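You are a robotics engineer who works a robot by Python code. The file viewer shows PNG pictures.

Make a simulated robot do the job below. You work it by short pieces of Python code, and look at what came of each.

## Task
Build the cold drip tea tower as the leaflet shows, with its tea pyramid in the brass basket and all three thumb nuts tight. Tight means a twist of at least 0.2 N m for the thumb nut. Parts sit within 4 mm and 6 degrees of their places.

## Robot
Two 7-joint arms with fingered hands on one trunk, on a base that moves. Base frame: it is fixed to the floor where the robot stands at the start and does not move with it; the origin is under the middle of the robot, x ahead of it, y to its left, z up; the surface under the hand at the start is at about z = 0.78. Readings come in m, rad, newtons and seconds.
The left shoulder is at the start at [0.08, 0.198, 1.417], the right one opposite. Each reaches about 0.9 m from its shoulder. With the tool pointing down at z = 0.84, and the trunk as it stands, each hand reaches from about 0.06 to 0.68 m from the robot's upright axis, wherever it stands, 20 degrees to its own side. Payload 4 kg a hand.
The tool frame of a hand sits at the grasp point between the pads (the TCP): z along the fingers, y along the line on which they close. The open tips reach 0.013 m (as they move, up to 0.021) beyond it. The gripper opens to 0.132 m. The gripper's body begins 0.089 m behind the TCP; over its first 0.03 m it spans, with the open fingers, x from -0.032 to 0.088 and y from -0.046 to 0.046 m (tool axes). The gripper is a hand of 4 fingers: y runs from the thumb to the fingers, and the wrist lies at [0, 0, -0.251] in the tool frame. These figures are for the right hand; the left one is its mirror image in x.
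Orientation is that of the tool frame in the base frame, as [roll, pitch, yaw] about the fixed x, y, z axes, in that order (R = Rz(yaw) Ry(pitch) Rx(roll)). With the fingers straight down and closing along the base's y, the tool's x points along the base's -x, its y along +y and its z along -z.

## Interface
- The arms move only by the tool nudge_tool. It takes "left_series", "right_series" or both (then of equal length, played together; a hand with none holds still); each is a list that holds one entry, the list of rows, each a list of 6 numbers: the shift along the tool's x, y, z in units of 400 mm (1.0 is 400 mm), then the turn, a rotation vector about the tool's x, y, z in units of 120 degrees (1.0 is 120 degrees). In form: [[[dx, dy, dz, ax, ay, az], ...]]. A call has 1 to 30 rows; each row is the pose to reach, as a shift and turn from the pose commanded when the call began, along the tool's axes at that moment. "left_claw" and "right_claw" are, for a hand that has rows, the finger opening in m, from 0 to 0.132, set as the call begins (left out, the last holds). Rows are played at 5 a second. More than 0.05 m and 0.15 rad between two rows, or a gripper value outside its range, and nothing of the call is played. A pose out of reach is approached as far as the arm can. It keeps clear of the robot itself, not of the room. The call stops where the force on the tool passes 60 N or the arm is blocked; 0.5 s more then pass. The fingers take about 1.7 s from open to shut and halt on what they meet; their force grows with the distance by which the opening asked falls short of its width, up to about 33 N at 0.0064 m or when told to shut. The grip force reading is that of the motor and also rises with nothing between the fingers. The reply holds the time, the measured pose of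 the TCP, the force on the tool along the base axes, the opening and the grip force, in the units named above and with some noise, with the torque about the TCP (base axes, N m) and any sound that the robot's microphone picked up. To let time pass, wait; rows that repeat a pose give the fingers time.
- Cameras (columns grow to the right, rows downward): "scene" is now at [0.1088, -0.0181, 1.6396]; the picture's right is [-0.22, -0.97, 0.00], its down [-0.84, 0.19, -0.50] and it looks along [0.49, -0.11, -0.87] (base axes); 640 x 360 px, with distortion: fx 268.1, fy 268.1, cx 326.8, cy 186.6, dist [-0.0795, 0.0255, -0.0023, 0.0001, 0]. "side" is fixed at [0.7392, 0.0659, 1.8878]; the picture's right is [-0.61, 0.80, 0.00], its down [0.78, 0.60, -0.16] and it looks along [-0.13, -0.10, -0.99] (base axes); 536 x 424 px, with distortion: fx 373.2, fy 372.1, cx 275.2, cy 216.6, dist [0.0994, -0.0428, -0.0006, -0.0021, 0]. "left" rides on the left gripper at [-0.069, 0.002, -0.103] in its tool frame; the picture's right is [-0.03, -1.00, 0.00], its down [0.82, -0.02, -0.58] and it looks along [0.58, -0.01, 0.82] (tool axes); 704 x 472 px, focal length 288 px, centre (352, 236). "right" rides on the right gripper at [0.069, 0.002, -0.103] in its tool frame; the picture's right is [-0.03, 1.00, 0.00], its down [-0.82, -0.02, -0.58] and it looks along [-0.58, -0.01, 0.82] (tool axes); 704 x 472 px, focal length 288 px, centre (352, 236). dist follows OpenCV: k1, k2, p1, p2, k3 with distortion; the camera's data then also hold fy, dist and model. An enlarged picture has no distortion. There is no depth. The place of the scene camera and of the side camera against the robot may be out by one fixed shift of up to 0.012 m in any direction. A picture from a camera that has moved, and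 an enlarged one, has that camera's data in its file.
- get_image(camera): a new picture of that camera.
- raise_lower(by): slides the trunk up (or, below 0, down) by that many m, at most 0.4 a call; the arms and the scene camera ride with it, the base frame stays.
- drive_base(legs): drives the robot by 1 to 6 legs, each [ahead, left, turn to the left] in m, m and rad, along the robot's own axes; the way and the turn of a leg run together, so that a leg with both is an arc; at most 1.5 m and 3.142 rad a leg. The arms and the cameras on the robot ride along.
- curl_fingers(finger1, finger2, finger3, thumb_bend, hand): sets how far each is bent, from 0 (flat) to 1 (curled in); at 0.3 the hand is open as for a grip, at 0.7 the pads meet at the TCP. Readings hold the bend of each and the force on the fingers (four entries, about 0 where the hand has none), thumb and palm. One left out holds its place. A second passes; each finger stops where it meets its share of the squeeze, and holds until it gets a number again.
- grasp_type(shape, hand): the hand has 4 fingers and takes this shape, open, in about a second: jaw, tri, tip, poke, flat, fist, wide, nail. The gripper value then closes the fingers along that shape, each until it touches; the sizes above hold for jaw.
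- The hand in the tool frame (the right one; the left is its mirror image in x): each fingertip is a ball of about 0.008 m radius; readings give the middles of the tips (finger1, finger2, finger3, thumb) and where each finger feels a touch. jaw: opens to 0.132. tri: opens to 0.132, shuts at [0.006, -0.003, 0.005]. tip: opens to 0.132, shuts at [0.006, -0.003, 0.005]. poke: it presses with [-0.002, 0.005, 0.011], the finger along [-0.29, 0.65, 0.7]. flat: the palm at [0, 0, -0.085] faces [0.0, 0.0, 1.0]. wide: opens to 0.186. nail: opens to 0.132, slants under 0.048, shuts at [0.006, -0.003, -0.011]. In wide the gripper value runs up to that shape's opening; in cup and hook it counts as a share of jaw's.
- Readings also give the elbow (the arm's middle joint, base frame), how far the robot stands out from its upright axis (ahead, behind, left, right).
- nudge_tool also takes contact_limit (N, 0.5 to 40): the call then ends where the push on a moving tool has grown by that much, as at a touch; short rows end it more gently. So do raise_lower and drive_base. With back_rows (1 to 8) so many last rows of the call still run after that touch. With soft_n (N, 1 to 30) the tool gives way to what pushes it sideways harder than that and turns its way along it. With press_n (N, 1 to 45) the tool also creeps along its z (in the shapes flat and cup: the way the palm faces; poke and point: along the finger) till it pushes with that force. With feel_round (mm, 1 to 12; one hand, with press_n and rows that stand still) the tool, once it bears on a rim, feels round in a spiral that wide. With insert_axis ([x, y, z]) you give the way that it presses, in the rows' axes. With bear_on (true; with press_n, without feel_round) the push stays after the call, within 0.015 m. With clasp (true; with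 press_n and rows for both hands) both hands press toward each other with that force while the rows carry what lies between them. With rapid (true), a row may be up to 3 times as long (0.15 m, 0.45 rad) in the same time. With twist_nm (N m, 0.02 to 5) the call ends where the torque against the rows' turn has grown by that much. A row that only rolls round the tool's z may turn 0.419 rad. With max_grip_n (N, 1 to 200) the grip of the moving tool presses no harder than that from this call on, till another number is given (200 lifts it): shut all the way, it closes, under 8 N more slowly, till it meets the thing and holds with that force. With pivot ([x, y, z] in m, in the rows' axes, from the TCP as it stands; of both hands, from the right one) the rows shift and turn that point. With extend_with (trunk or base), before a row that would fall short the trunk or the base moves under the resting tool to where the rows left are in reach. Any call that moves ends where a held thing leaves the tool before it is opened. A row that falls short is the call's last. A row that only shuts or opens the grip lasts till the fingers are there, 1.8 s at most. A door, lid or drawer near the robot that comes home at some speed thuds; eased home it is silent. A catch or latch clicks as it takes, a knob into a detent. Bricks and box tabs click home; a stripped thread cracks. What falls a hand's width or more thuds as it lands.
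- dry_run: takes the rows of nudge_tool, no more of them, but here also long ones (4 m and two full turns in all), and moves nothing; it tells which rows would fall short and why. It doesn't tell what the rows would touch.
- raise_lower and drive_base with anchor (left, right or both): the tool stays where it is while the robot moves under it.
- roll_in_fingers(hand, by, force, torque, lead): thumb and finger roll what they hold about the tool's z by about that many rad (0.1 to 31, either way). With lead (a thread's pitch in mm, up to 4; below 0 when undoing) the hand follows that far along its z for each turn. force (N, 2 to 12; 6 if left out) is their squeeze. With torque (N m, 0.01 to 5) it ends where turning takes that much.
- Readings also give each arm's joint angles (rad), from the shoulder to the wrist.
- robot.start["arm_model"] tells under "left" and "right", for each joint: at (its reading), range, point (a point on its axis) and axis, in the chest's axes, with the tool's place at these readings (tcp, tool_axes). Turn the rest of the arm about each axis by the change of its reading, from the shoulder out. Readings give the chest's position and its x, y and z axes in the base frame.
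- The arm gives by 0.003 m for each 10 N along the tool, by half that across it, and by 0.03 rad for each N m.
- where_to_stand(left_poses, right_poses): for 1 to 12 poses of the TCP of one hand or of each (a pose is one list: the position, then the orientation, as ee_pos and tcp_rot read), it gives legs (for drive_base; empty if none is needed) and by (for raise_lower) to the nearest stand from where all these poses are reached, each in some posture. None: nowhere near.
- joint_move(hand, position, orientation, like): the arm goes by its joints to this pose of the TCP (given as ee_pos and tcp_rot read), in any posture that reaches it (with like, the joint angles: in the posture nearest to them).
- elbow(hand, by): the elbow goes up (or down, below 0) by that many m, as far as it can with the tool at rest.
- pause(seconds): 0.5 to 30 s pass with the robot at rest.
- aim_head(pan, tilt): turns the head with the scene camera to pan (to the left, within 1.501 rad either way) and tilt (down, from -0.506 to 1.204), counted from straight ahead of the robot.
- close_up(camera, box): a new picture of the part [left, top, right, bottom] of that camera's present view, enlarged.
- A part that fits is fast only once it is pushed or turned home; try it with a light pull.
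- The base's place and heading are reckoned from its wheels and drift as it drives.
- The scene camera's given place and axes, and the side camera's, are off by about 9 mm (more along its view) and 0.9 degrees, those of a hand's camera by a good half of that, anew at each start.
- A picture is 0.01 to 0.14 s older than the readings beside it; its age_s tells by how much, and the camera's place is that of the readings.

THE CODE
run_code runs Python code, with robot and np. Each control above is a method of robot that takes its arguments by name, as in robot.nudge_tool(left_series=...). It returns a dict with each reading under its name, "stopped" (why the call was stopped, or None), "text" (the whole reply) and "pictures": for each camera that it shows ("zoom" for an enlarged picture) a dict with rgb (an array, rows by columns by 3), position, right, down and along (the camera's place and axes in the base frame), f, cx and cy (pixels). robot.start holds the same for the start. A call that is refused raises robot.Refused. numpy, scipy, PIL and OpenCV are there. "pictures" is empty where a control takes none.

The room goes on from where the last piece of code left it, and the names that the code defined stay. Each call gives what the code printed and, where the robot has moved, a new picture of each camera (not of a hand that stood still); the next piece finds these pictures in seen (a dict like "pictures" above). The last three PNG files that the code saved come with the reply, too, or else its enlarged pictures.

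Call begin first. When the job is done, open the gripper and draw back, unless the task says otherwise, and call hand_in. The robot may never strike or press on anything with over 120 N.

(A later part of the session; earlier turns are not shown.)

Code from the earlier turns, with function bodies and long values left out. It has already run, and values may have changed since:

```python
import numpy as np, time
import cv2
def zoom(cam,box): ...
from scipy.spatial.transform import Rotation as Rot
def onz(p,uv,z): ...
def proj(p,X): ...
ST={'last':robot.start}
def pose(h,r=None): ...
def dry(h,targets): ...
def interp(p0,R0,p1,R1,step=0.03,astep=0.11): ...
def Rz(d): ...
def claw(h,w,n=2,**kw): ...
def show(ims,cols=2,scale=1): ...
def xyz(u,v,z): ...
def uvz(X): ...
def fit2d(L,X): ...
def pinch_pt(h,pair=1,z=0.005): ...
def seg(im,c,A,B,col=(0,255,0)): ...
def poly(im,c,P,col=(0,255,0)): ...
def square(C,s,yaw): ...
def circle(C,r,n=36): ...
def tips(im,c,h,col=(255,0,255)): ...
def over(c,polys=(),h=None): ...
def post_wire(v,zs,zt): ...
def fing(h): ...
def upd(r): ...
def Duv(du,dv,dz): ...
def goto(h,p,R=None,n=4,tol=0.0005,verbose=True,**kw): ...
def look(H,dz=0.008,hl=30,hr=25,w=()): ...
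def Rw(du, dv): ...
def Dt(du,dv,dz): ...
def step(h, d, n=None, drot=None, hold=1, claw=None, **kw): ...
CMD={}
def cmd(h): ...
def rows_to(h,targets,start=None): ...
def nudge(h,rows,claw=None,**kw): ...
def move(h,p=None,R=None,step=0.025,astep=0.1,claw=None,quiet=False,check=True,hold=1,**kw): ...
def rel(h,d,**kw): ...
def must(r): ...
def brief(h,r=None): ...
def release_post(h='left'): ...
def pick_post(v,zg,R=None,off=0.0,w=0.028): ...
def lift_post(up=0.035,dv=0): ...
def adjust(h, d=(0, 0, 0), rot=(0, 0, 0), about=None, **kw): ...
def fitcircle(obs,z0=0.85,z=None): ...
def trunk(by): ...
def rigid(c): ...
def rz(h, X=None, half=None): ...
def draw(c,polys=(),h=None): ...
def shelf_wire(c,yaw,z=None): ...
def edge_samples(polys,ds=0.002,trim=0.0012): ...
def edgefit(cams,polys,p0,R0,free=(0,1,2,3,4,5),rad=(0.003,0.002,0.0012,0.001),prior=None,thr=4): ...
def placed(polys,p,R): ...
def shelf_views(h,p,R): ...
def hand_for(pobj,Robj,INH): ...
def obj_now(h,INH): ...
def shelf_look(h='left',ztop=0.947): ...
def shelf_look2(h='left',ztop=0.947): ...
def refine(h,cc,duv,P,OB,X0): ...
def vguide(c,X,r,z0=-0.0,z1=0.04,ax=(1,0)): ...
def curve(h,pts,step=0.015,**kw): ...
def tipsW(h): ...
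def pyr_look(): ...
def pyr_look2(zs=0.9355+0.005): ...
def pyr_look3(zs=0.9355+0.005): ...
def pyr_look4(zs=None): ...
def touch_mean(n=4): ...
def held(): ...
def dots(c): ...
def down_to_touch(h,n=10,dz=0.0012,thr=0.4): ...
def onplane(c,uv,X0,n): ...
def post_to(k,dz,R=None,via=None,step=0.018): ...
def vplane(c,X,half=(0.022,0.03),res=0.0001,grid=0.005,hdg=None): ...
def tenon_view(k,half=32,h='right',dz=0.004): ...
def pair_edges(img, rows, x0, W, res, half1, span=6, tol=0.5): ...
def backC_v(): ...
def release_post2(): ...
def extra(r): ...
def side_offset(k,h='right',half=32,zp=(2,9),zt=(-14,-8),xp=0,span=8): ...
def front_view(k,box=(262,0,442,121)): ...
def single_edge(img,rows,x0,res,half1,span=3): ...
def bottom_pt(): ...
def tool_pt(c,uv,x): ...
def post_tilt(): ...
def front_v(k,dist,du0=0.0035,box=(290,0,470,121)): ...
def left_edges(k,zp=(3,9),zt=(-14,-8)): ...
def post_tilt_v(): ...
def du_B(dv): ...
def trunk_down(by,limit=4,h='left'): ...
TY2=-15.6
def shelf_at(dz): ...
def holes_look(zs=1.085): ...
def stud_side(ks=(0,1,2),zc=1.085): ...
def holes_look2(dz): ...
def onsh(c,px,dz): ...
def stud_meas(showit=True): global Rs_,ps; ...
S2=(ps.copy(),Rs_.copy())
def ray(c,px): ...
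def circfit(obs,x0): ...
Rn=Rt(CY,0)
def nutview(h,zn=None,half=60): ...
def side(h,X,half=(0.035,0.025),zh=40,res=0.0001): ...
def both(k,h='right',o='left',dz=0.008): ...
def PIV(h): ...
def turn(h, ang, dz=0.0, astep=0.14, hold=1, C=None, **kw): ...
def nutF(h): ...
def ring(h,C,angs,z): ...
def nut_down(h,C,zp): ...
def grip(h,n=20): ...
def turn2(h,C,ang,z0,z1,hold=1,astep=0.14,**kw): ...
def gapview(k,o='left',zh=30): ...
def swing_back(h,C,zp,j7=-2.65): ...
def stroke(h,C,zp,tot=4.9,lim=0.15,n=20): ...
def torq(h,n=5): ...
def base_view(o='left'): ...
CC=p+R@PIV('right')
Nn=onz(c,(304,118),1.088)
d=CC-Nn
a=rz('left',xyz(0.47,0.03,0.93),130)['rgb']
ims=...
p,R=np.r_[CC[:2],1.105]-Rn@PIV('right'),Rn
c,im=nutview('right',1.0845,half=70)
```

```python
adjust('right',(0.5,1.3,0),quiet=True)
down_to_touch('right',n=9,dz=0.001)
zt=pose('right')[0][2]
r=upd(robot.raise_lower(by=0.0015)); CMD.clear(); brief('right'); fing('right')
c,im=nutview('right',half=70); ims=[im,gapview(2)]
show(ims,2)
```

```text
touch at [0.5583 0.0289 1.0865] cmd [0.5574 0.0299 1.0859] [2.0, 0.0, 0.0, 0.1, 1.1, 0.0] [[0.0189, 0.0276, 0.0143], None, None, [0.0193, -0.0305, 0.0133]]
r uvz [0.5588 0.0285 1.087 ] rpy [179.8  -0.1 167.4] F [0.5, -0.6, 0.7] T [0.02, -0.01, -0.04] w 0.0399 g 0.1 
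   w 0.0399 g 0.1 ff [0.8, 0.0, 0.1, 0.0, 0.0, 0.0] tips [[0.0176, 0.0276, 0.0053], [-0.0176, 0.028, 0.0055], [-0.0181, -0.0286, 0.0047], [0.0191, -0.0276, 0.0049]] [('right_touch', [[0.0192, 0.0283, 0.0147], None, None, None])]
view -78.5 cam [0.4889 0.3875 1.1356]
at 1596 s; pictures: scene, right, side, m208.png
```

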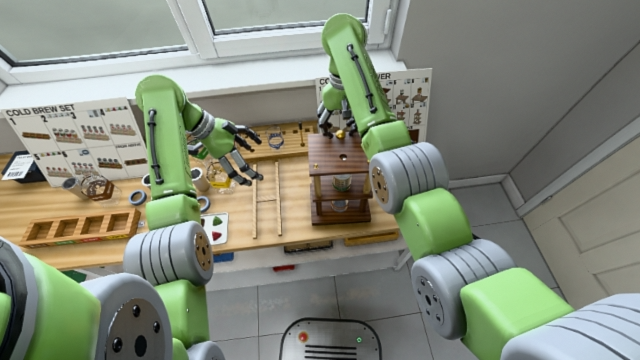

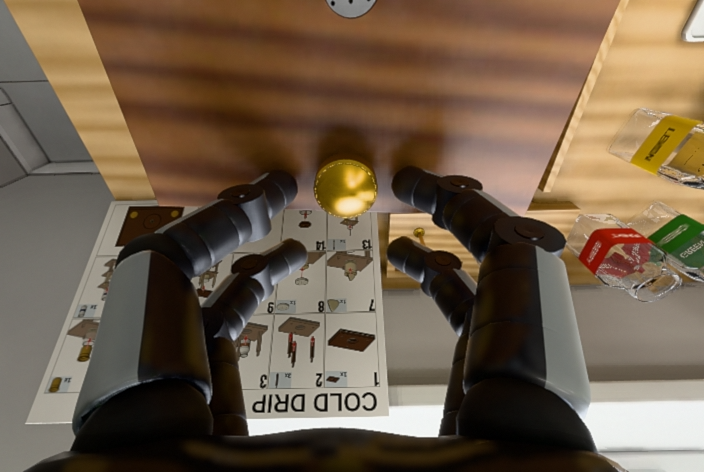

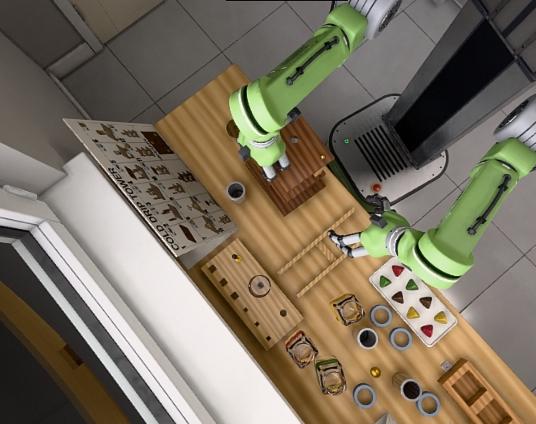

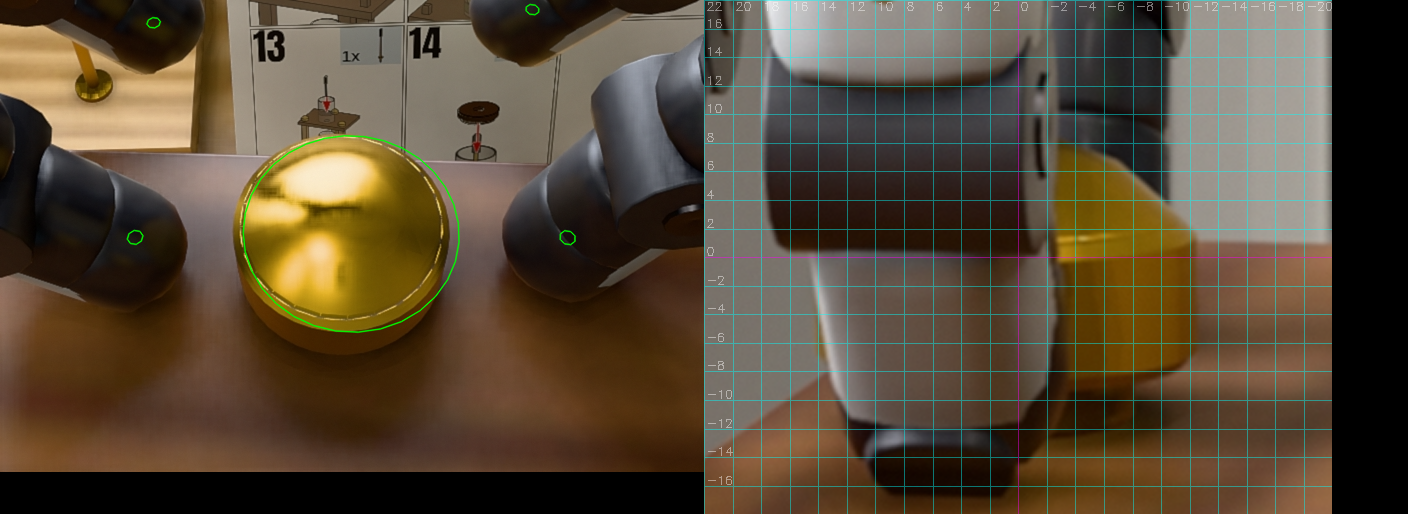

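```python
r=upd(robot.raise_lower(by=0.0015)); CMD.clear(); brief('right'); fing('right')
def grip_ok(h,lo=12):
    ff=ST['last'][h+'_finger forces']; t=np.array(ST['last'][h+'_fingertips']); ok=min(ff[0],ff[4])>lo and t[0,1]-t[3,1]>0.030 and abs(t[0,1]+t[3,1])<0.009
    return ok
grip('right',20); fing('right'); print(grip_ok('right'))
if grip_ok('right'):
    claw('right',0.0,4,max_grip_n=200); fing('right'); print(grip_ok('right',22)); t0=torq('right',4)
show([nutview('right',half=70)[1]],1)
```

```text
r uvz [0.5576 0.0294 1.0872] rpy [179.9   0.1 167.4] F [-0.8, 0.8, 1.1] T [0.0, 0.0, 0.0] w 0.0396 g 0.2 
   w 0.0396 g 0.2 ff [0.1, 0.1, 0.1, 0.0, 0.1, 0.0] tips [[0.0177, 0.0279, 0.0054], [-0.0176, 0.028, 0.0055], [-0.0181, -0.0286, 0.0047], [0.0191, -0.0276, 0.0049]] []
  pinch at [0.54   0.0316 1.0823] F [-0.54 -0.17 -0.2 ] T [-0.02  0.   -0.02] T about nut -0.026 ff [13.3, 0.0, 0.0, 0.1, 13.4, 0.0] j7 -0.476
   w 0.0144 g 8.8 ff [13.3, 0.0, 0.0, 0.1, 13.4, 0.0] tips [[0.0175, 0.0208, 0.0039], [-0.0179, 0.0062, 0.0043], [-0.0178, -0.0041, 0.0057], [0.0188, -0.0175, 0.0053]] [('right_touch', [[0.0181, 0.0134, 0.0034], None, None, [0.0179, -0.0132, 0.0049]])]
True
   w 0.0143 g 14.8 ff [12.9, 0.0, 0.0, 0.0, 13.2, 0.0] tips [[0.0186, 0.0196, 0.0044], [-0.0179, 0.0062, 0.0043], [-0.0178, -0.0041, 0.0057], [0.0179, -0.0177, 0.0049]] [('right_touch', [[0.0178, 0.0142, 0.0046], None, None, [0.0177, -0.0133, 0.0044]])]
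False
  twist about nut -0.043 F [-0.54  0.15  0.04] T [ 0.008 -0.018 -0.042] ff [12.8, 0.0, 0.1, 0.0, 13.2, 0.1] j7 -0.476 pinch [0.54   0.0317 1.0825]
at 1602 s; pictures: scene, right, side, m209.png
```

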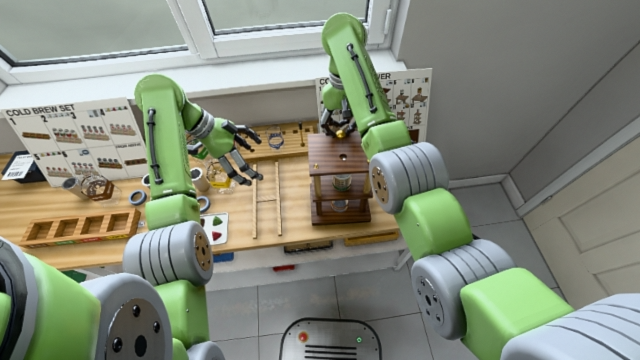

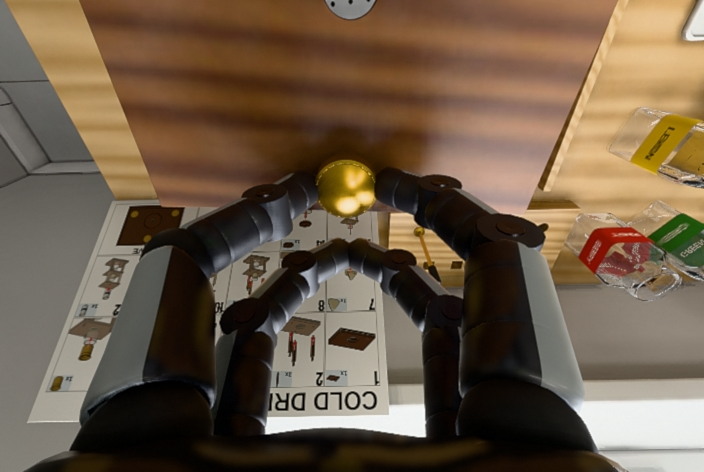

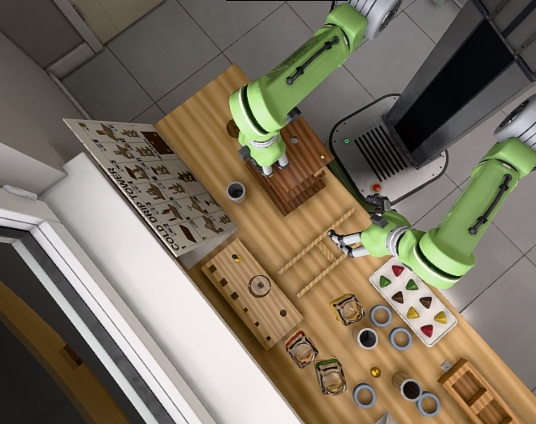

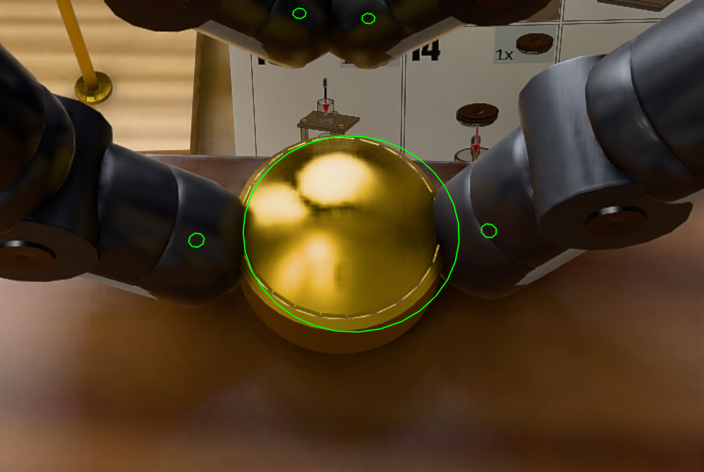

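```python
claw('right',0.034,3); fing('right')
claw('right',0.0,8,max_grip_n=200); brief('right'); fing('right'); print(grip_ok('right',22))
upd(robot.pause(seconds=1)); fing('right')
show([nutview('right',half=70)[1]],1)
```

```text
w 0.0347 g 0.0 ff [0.0, 0.0, 0.0, 0.0, 0.0, 0.1] tips [[0.0179, 0.0246, 0.0049], [-0.0187, 0.0239, 0.0053], [-0.0175, -0.0251, 0.0053], [0.0181, -0.025, 0.0047]] []
r uvz [0.5588 0.0291 1.0886] rpy [179.9  -0.1 167.4] F [-0.6, -1.1, -0.6] T [-0.02, -0.02, -0.06] w 0.0037 g 22.5 STOP stopped in row 8 (right hand): the held thing left the tool; the commanded 
   w 0.0037 g 22.5 ff [0.0, 0.0, 0.1, 0.1, 0.0, 0.0] tips [[0.0177, -0.0011, 0.0013], [-0.0179, 0.004, 0.0046], [-0.0184, -0.0041, 0.0052], [0.0182, -0.0077, 0.002]] []
False
   w 0.0 g 32.0 ff [0.1, 0.1, 0.0, 0.1, 0.0, 0.1] tips [[0.0187, -0.0011, 0.0023], [-0.0182, 0.0014, 0.0036], [-0.0184, -0.0041, 0.0052], [0.0197, -0.0073, 0.0038]] []
at 1608 s; pictures: scene, right, side, m210.png
```

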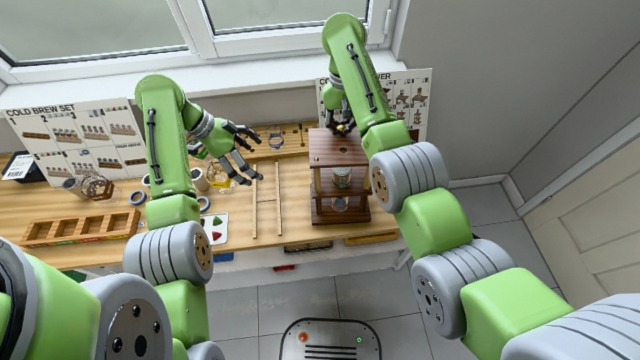

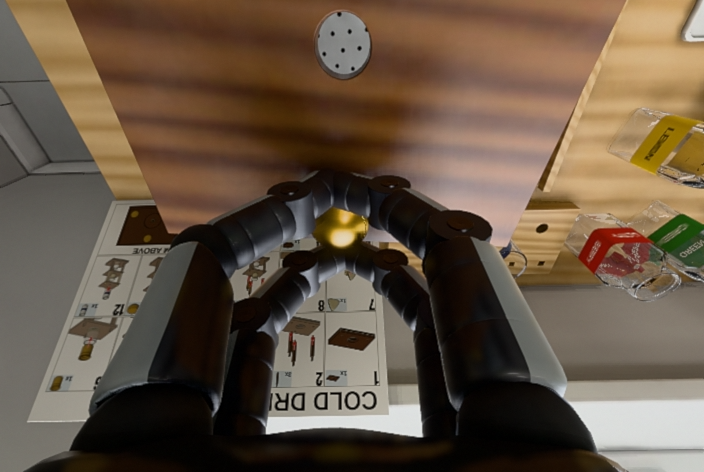

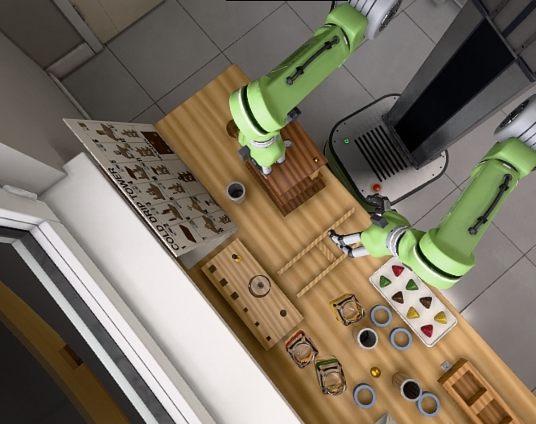

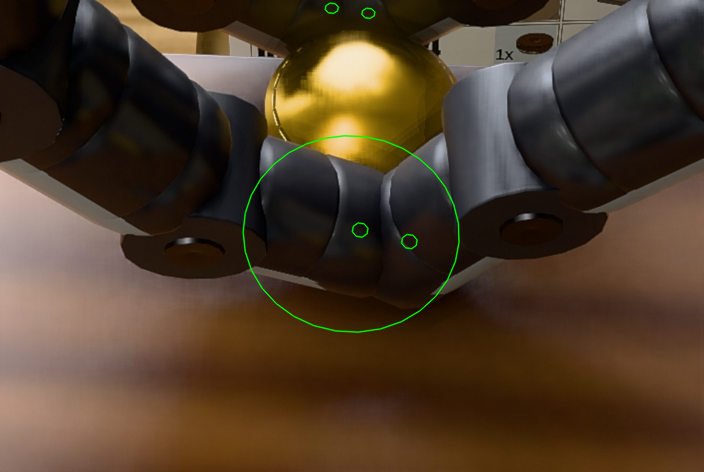

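```python
c,im=nutview('right',half=70)
Nn=onz(c,(361,103),1.087); print('nut at',uvz(Nn),'home',uvz(CC),'tcp',uvz(cmd('right')[0]))
home=xyz(0.5397,0.0308,1.085)
d=home-Nn; d[2]=0
p,R=cmd('right')
r=move('right',p+d,R,step=0.0015,check=False,hold=3); torq('right',2)
a=rz('left',xyz(0.47,0.03,0.93),130)['rgb']; show([draw(c,[circle(Nn,0.0136,32)]),a,nutview('right',half=70)[1],gapview(2)],2)
print(ST['last']['left_joint angles'],ST['last']['chest position'])
```

```text
nut at [0.5586 0.027  1.087 ] home [0.5387 0.0296 1.0846] tcp [0.5588 0.0291 1.0886]
r uvz [0.5387 0.0321 1.0889] rpy [179.9   0.2 167.4] F [-0.2, 0.2, -0.4] T [-0.01, -0.1, -0.04] w 0.0 g 32.6 
  twist about nut -0.005 F [-0.3  -0.46 -0.9 ] T [-0.025 -0.085  0.005] ff [0.1, 0.1, 0.0, 0.1, 0.0, 0.0] j7 -0.417 pinch [0.5206 0.033  1.0837]
view -78.6 cam [0.4894 0.3871 1.1386]
[0.328, -0.236, 1.621, 0.466, 1.415, -2.389, -2.211] [-0.0218, 0.1501, 1.4053]
at 1613 s; pictures: scene, right, side, m211.png
```

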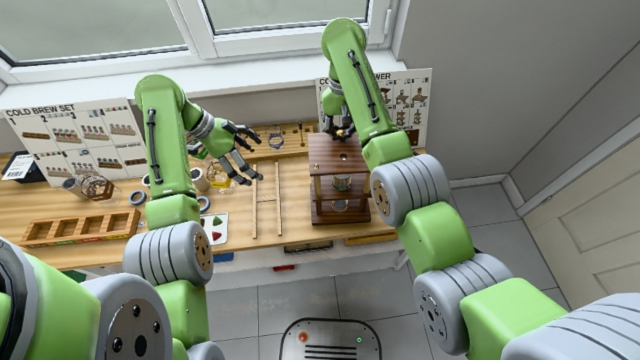

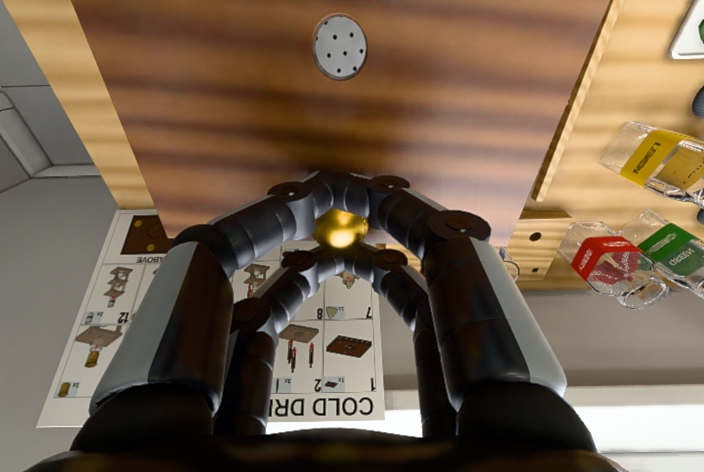

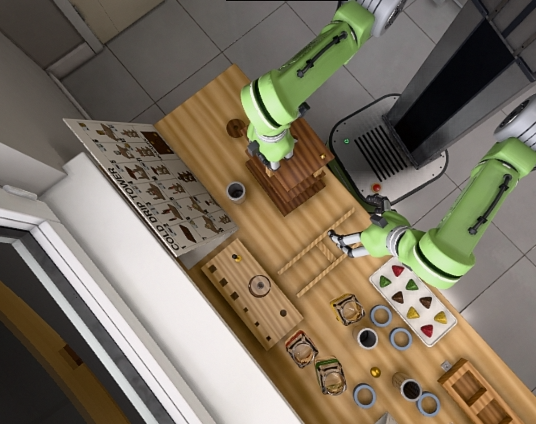

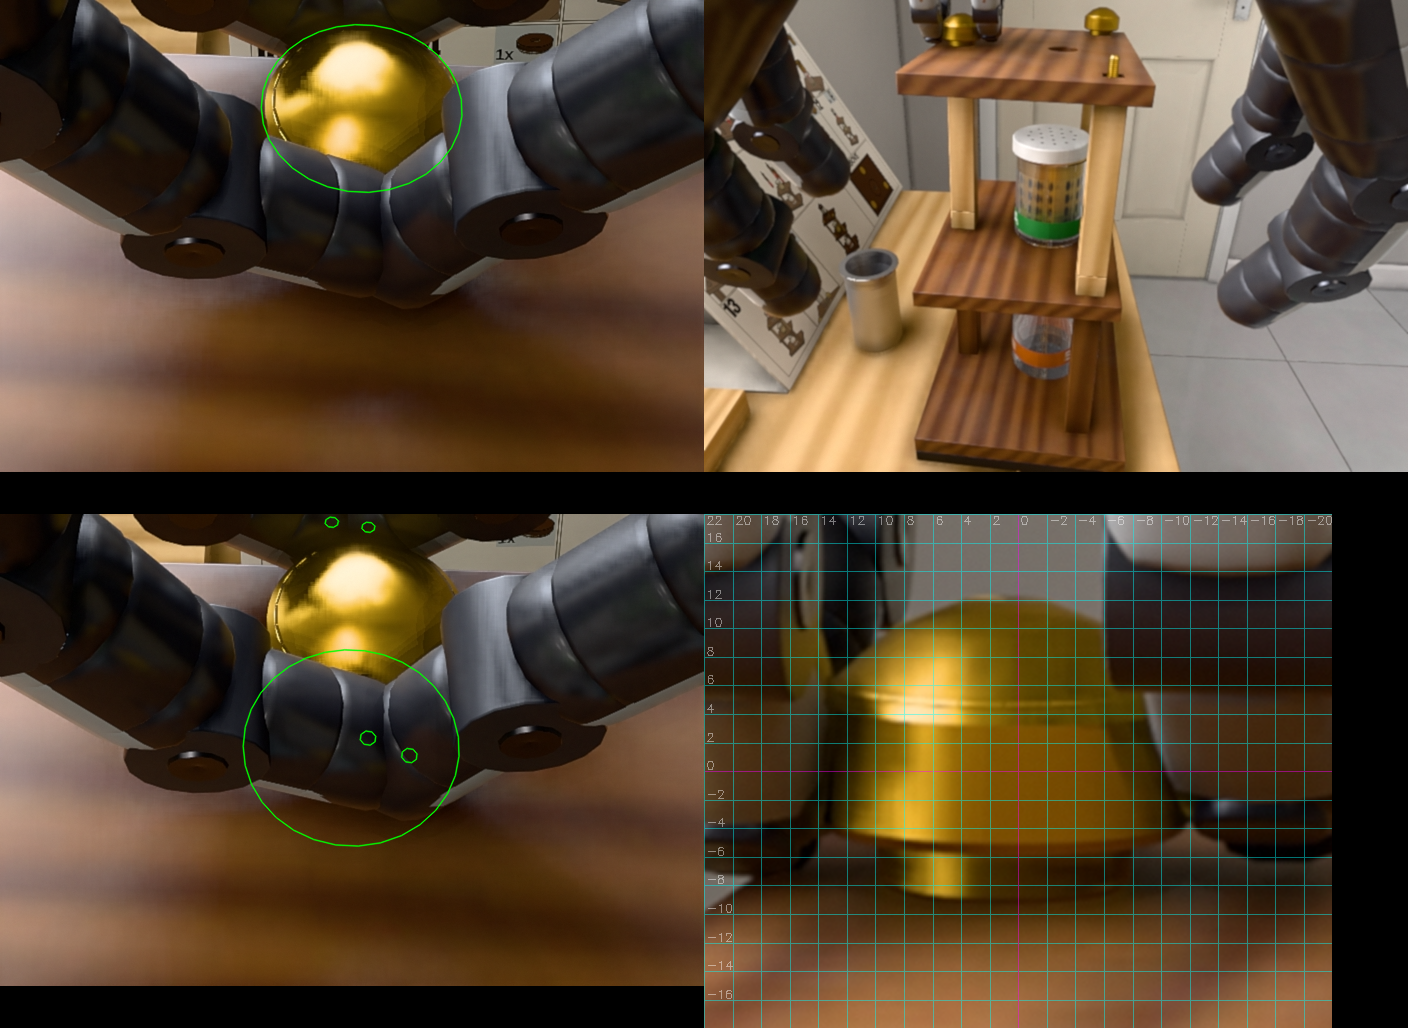

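```python
trunk_down(0.003,3,'right')
ps,Rs_=S2; Rw=Rz(TY2)
def clampR(sgn,side=1):
    z=Rw@np.array([0,-side*1.,0]); y=np.array([0,0,sgn*1.]); return np.column_stack([np.cross(y,z),y,z])
PL=np.r_[ps[:2],1.0665]+Rw@np.array([0.035,0.078,0])
p0,R0=cmd('left')
for sgn in (1,-1):
    Rc=clampR(sgn); W=interp(p0,R0,PL+Rw@np.array([0,0.11,0]),Rc,0.05,0.2)+[(PL,Rc)]
    print(sgn,'turn',np.degrees(Rot.from_matrix(R0.T@Rc).magnitude()).round(),'camera side',uvz(PL+Rc@np.array([-0.069,0,-0.103])),dry('left',W))
```

```text
trunk: went down 2.1 mm None [-0.0218, 0.1503, 1.4054]
r uvz [0.5394 0.035  1.0867] rpy [179.8   0.2 167.4] F [0.8, 0.4, -0.1] T [0.0, -0.09, -0.02] w 0.0 g 23.5 
1 turn 103.0 camera side [0.4477 0.2171 1.0665] every row is in reach
-1 turn 108.0 camera side [0.5855 0.21   1.0665] left hand would fall short: row 7, 8, 9, 10, 11 (row 7: joint 7 at its end (1 is at the shoulder); short by 0.006 m and 0.192 rad; another posture of the arm reaches the last pose; with extend_with the robot looks for a place from which the rows are in reach)
at 1614 s; pictures: scene, side
```

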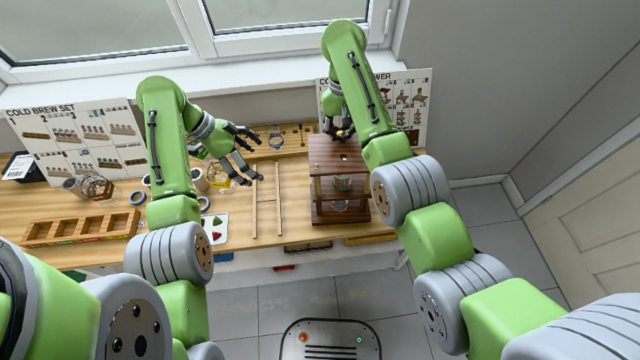

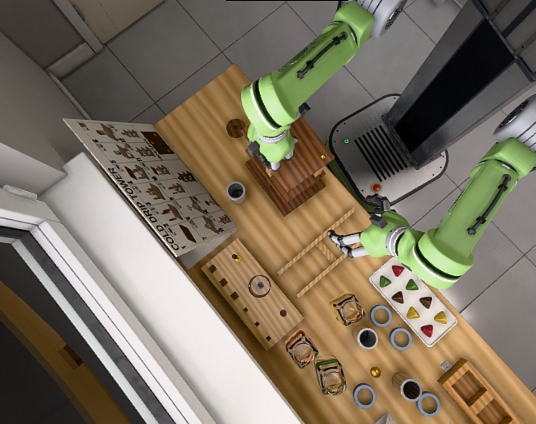

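```python
Rc=clampR(1)
claw('left',0.05,2,max_grip_n=25)
move('left',PL+Rw@np.array([0,0.13,0]),Rc,astep=0.1)
move('left',PL+Rw@np.array([0,0.05,0]),Rc,step=0.01,hold=2)
c=rz('left'); brief('right')
poly=[np.array([np.r_[ps[:2],z]+Rw@np.array([a,b,0]) for a,b in((-0.048,0.09),(0.085,0.09),(0.085,-0.09),(-0.048,-0.09),(-0.048,0.09))]) for z in(1.0725,1.0605)]
cz=rz('left',PL,110)
show([draw(c,poly),draw(cz,poly)],2)
```

```text
l uvz [0.5192 0.2408 1.0665] rpy [ 90.2  -0.1 -15.8] F [-0.1, -0.9, -0.4] T [-0.01, -0.04, 0.0] w 0.0495 g 0.0 
l uvz [0.5127 0.161  1.0663] rpy [ 90.1  -0.1 -15.4] F [0.1, 0.3, -0.1] T [0.0, 0.03, -0.02] w 0.0495 g 0.1 
r uvz [0.5392 0.0349 1.0867] rpy [179.9   0.2 167.4] F [0.6, -1.2, -0.3] T [0.0, -0.07, -0.01] w 0.0 g 23.0 
Traceback (most recent call last):
  File "code241", line 8, in <module>
    show([draw(c,poly),draw(cz,poly)],2)
          ~~~~^^^^^^^^
  File "code45", line 14, in draw
    for P in polys: poly(im,c,P)
                    ~~~~^^^^^^^^
TypeError: 'list' object is not callable
at 1623 s; pictures: scene, left, side, 2252_zoom.png
```

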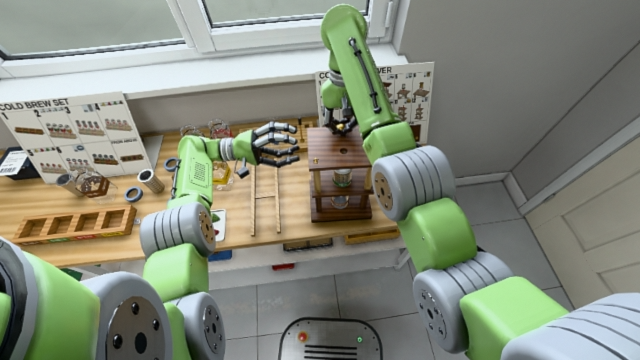

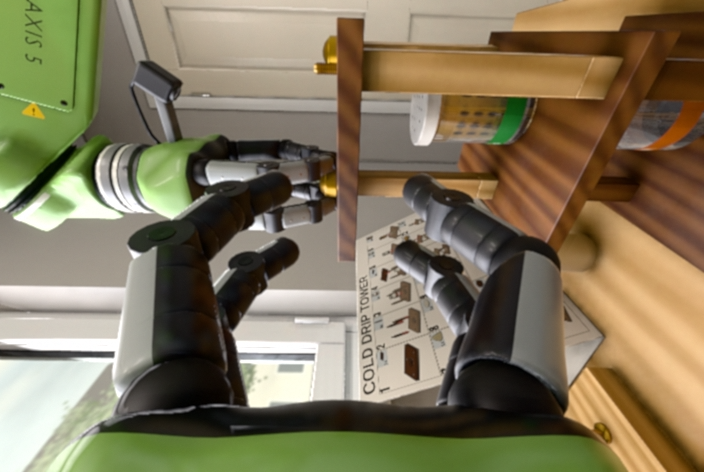

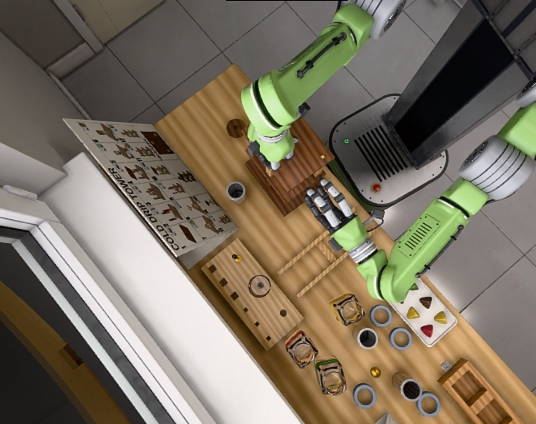

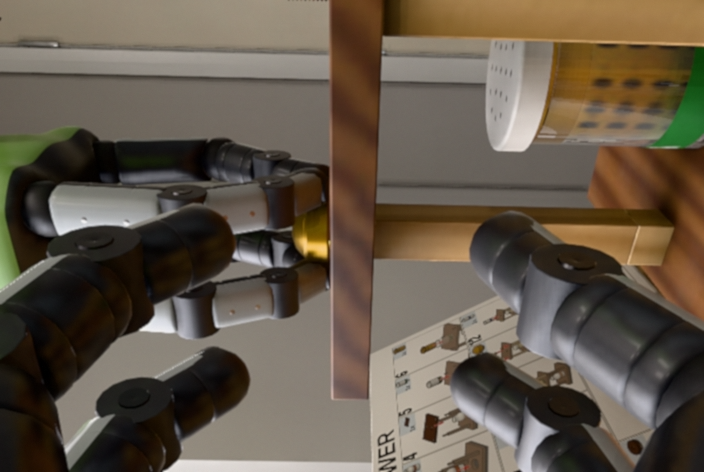

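```python
def poly(im,c,P,col=(0,255,0)):
    uv=np.atleast_2d(proj(c,np.array(P))); cv2.polylines(im,[np.round(uv*16).astype(np.int32)],True,col,1,cv2.LINE_AA,4)
move('left',PL,Rc,step=0.006,hold=2,check=False,contact_limit=3)
c=rz('left',PL,110); im0=c['rgb']
claw('left',0.0,8,max_grip_n=10); brief('left'); fing('left')
r=upd(robot.pause(seconds=0.6)); print(r['left_mean force'],r['right_mean force'])
show([im0,rz('left',PL,110)['rgb']],2)
```

```text
l uvz [0.5105 0.1113 1.0651] rpy [ 90.   -0.1 -15.4] F [0.6, -0.2, -0.1] T [-0.01, -0.03, -0.01] w 0.0495 g 0.1 
l uvz [0.5105 0.1112 1.0653] rpy [ 90.   -0.1 -15.4] F [0.3, -0.6, 0.4] T [-0.04, -0.06, 0.01] w 0.0072 g 10.5 
   w 0.0072 g 10.5 ff [9.4, 9.6, 8.5, 0.1, 9.6, 0.0] tips [[-0.0187, 0.0116, 0.0056], [0.0174, 0.0115, 0.005], [0.0184, -0.0103, 0.0057], [-0.018, -0.0105, 0.0048]] [('left_touch', [[-0.0185, 0.0071, 0.0054], [0.0173, 0.0071, 0.005], [0.0179, -0.0045, 0.005], [-0.0182, -0.0047, 0.0052]])]
[-0.07, -0.4, 0.96] [0.76, 1.03, 0.02]
at 1629 s; pictures: scene, left, side, m212.png
```

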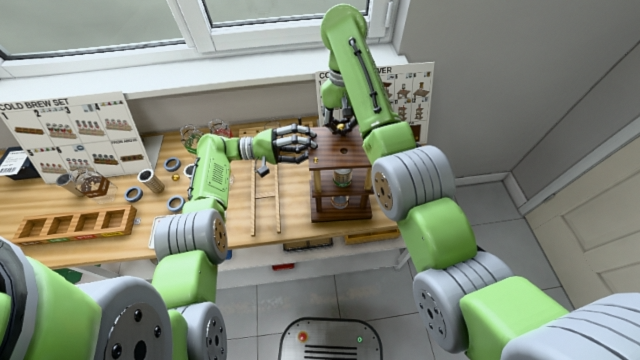

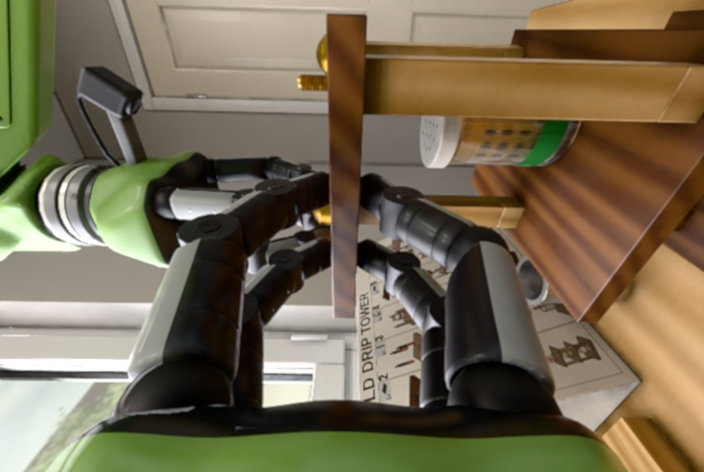

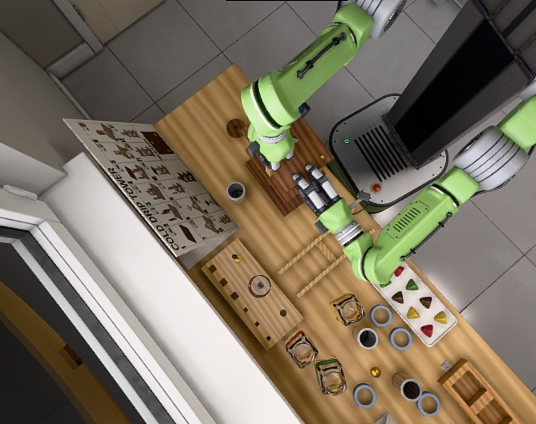

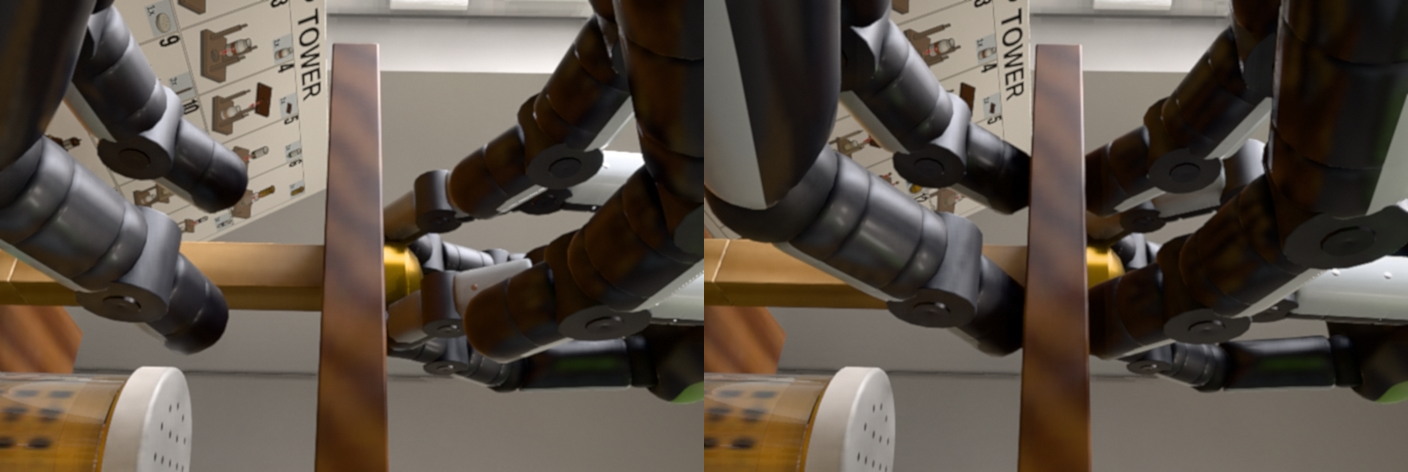

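```python
claw('left',0.0,4,max_grip_n=28); fing('left')
for w in (0.004,0.010,0.018,0.028,0.04):
    r=claw('right',w,3); print(w,r['right_ft_force'],r['left_ft_force'],r['right_finger forces'],r['right_grip_width'])
    if np.linalg.norm(r['right_ft_force'])>9: break
fing('right'); fing('left')
show([nutview('right',half=70)[1]],1)
```

```text
w 0.0076 g 28.5 ff [24.8, 25.3, 23.3, 0.0, 26.0, 0.0] tips [[-0.0177, 0.0115, 0.0044], [0.018, 0.0107, 0.0053], [0.0177, -0.0092, 0.0036], [-0.0184, -0.01, 0.0042]] [('left_touch', [[-0.0182, 0.0069, 0.0049], [0.0178, 0.0068, 0.0061], [0.0174, -0.0048, 0.0048], [-0.0177, -0.0053, 0.0038]])]
0.004 [-0.5, 0.5, 1.8] [0.4, -1.3, 0.7] [0.4, 0.7, 0.6, 0.0, 0.3, 0.1] 0.0033
0.01 [0.3, -1.0, 2.4] [-0.5, 0.8, -0.2] [0.0, 0.1, 2.8, 0.0, 0.0, 0.0] 0.0107
0.018 [0.0, -0.8, 1.3] [0.5, 0.1, 0.3] [0.0, 0.0, 1.9, 0.0, 0.1, 0.0] 0.0195
0.028 [0.2, -0.3, 2.3] [0.1, 0.0, -0.3] [0.0, 0.1, 2.7, 0.0, 0.1, 0.0] 0.0293
0.04 [0.5, -0.7, 1.7] [-0.2, -0.2, 1.0] [0.1, 0.0, 1.5, 0.0, 0.0, 0.1] 0.0412
   w 0.0412 g 0.0 ff [0.1, 0.0, 1.5, 0.0, 0.0, 0.1] tips [[0.018, 0.0273, 0.0045], [-0.0177, 0.0285, 0.0055], [-0.0187, -0.0308, 0.005], [0.0191, -0.028, 0.0044]] [('right_touch', [None, None, [-0.0147, -0.0312, 0.014], None])]
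   w 0.0076 g 28.1 ff [24.9, 25.5, 24.1, 0.0, 26.4, 0.0] tips [[-0.0177, 0.0115, 0.0044], [0.018, 0.0107, 0.0053], [0.0177, -0.0092, 0.0036], [-0.0184, -0.01, 0.0042]] [('left_touch', [[-0.0175, 0.0064, 0.0052], [0.0182, 0.0073, 0.0045], [0.0189, -0.0048, 0.0044], [-0.0184, -0.0052, 0.0049]])]
at 1637 s; pictures: scene, right, side, m213.png
```

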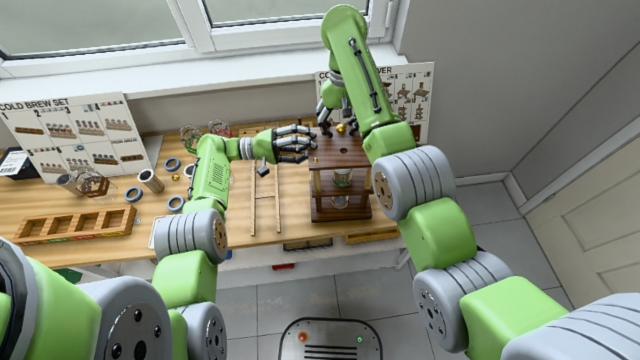

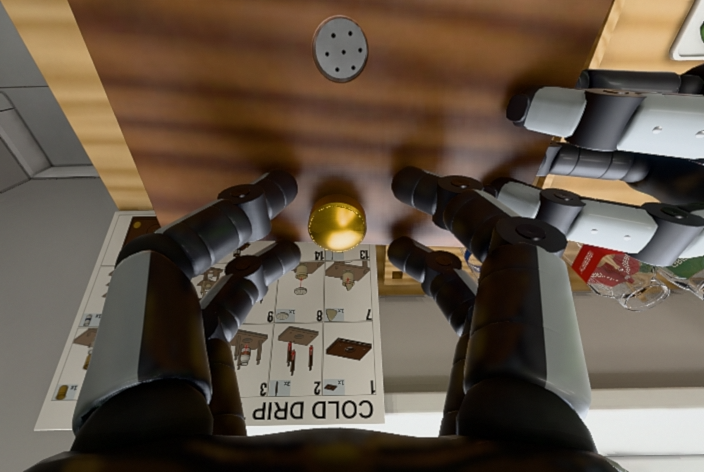

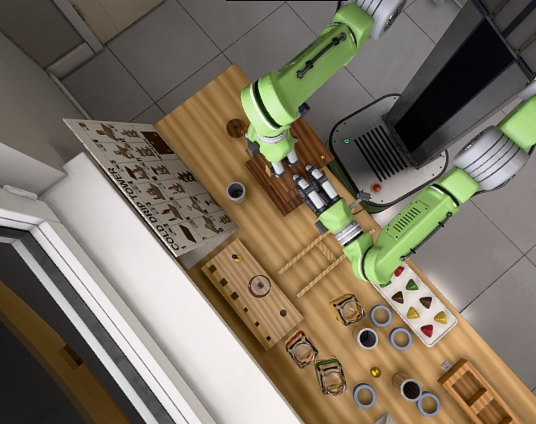

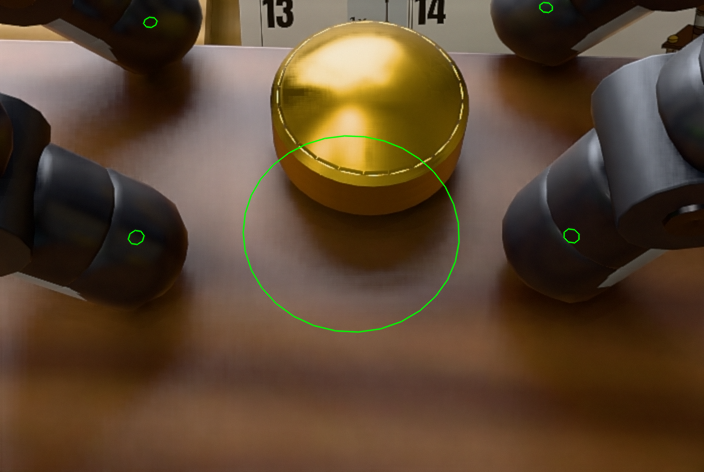

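```python
c,im=nutview('right',half=70); p,R=cmd('right')
Nn=onz(c,(370,103),p[2]-0.0015); print(uvz(Nn)); CC=Nn.copy()
rel('right',[0,0,0.004],step=0.003,check=False,quiet=True)
move('right',np.r_[CC[:2],1.0855]-Rn@PIV('right'),Rn,step=0.005,check=False,hold=2)
c,im=nutview('right',1.0855,half=70); show([im],1); fing('right'); brief('left')
```

```text
[0.5388 0.0321 1.0851]
r uvz [0.5574 0.0289 1.0901] rpy [179.9   0.1 167.4] F [-0.5, 0.3, 0.5] T [0.02, -0.01, -0.02] w 0.0403 g 0.1 
   w 0.0403 g 0.1 ff [0.1, 0.1, 0.0, 0.0, 0.0, 0.0] tips [[0.018, 0.0273, 0.0045], [-0.0177, 0.0285, 0.0055], [-0.0179, -0.0278, 0.0046], [0.0191, -0.028, 0.0044]] []
l uvz [0.5103 0.112  1.0649] rpy [ 90.   -0.2 -15.4] F [-0.3, -0.6, -0.4] T [-0.04, -0.02, 0.01] w 0.0076 g 28.3
at 1639 s; pictures: scene, right, side, m214.png
```

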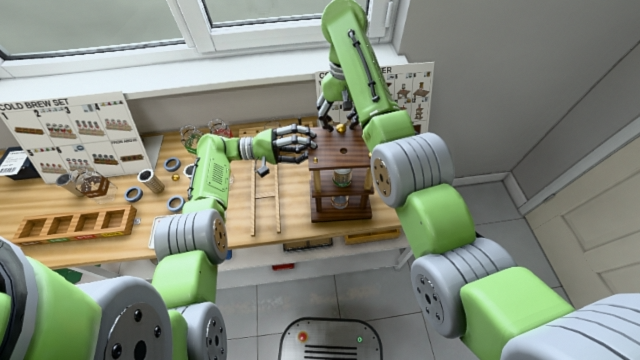

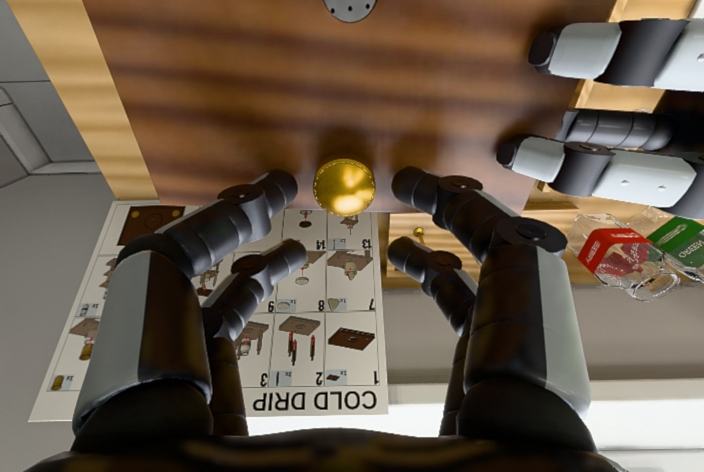

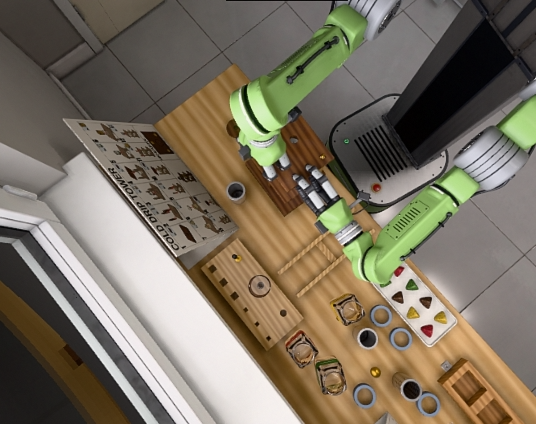

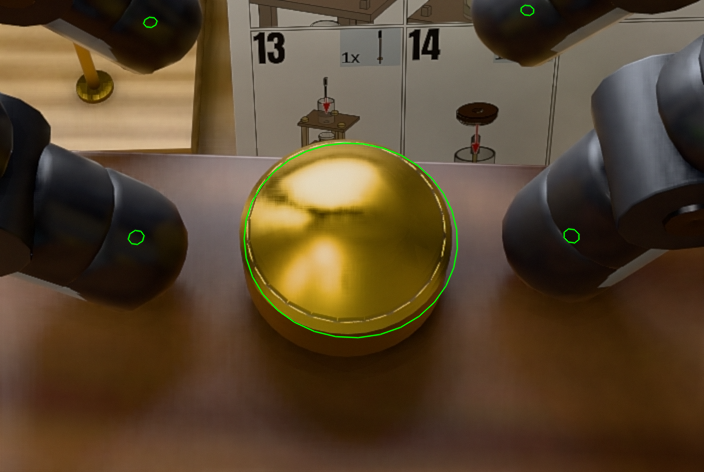

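```python
down_to_touch('right',n=9,dz=0.001)
c,im=nutview('right',half=70)
r=claw('right',0.0,6,max_grip_n=28); brief('right'); fing('right'); print(grip_ok('right',20))
for i in range(2):
    r=upd(robot.pause(seconds=0.8)); fing('right'); print(r['right_mean force'],r['left_mean force'])
show([im,nutview('right',half=70)[1]],2)
```

```text
touch at [0.5573 0.0306 1.0862] cmd [0.5571 0.0306 1.0874] [1.1, 0.0, 0.0, 0.0, 0.3, 0.0] [[0.0196, 0.0283, 0.0139], None, None, [0.0171, -0.0312, 0.0143]]
r uvz [0.5569 0.0298 1.0865] rpy [179.9  -0.1 167.4] F [-0.5, -0.5, 2.2] T [-0.01, 0.03, 0.01] w 0.0171 g 0.1 
   w 0.0171 g 0.1 ff [0.4, 0.1, 0.0, 0.0, 2.5, 0.0] tips [[0.018, 0.0204, 0.0048], [-0.0186, 0.0102, 0.0052], [-0.0183, -0.0076, 0.0056], [0.019, -0.0209, 0.0056]] [('right_touch', [[0.0188, 0.019, 0.0132], None, None, [0.0173, -0.0203, 0.0116]])]
False
   w 0.0145 g 28.0 ff [24.0, 0.0, 0.0, 0.0, 25.5, 0.0] tips [[0.0185, 0.0173, 0.004], [-0.0175, 0.0062, 0.0044], [-0.0184, -0.0026, 0.0034], [0.0194, -0.0172, 0.0042]] [('right_touch', [[0.0191, 0.0126, 0.0041], None, None, [0.0179, -0.0121, 0.0038]])]
[-0.05, -0.15, 1.19] [-0.07, 0.45, 0.11]
   w 0.0145 g 28.0 ff [24.1, 0.0, 0.0, 0.0, 25.7, 0.0] tips [[0.0185, 0.0173, 0.004], [-0.0175, 0.0062, 0.0044], [-0.0184, -0.0026, 0.0034], [0.0194, -0.0172, 0.0042]] [('right_touch', [[0.0194, 0.0141, 0.0038], None, None, [0.0173, -0.0124, 0.0036]])]
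[0.04, -1.32, -0.03] [-0.38, 0.85, 0.44]
at 1644 s; pictures: scene, right, side, m215.png
```

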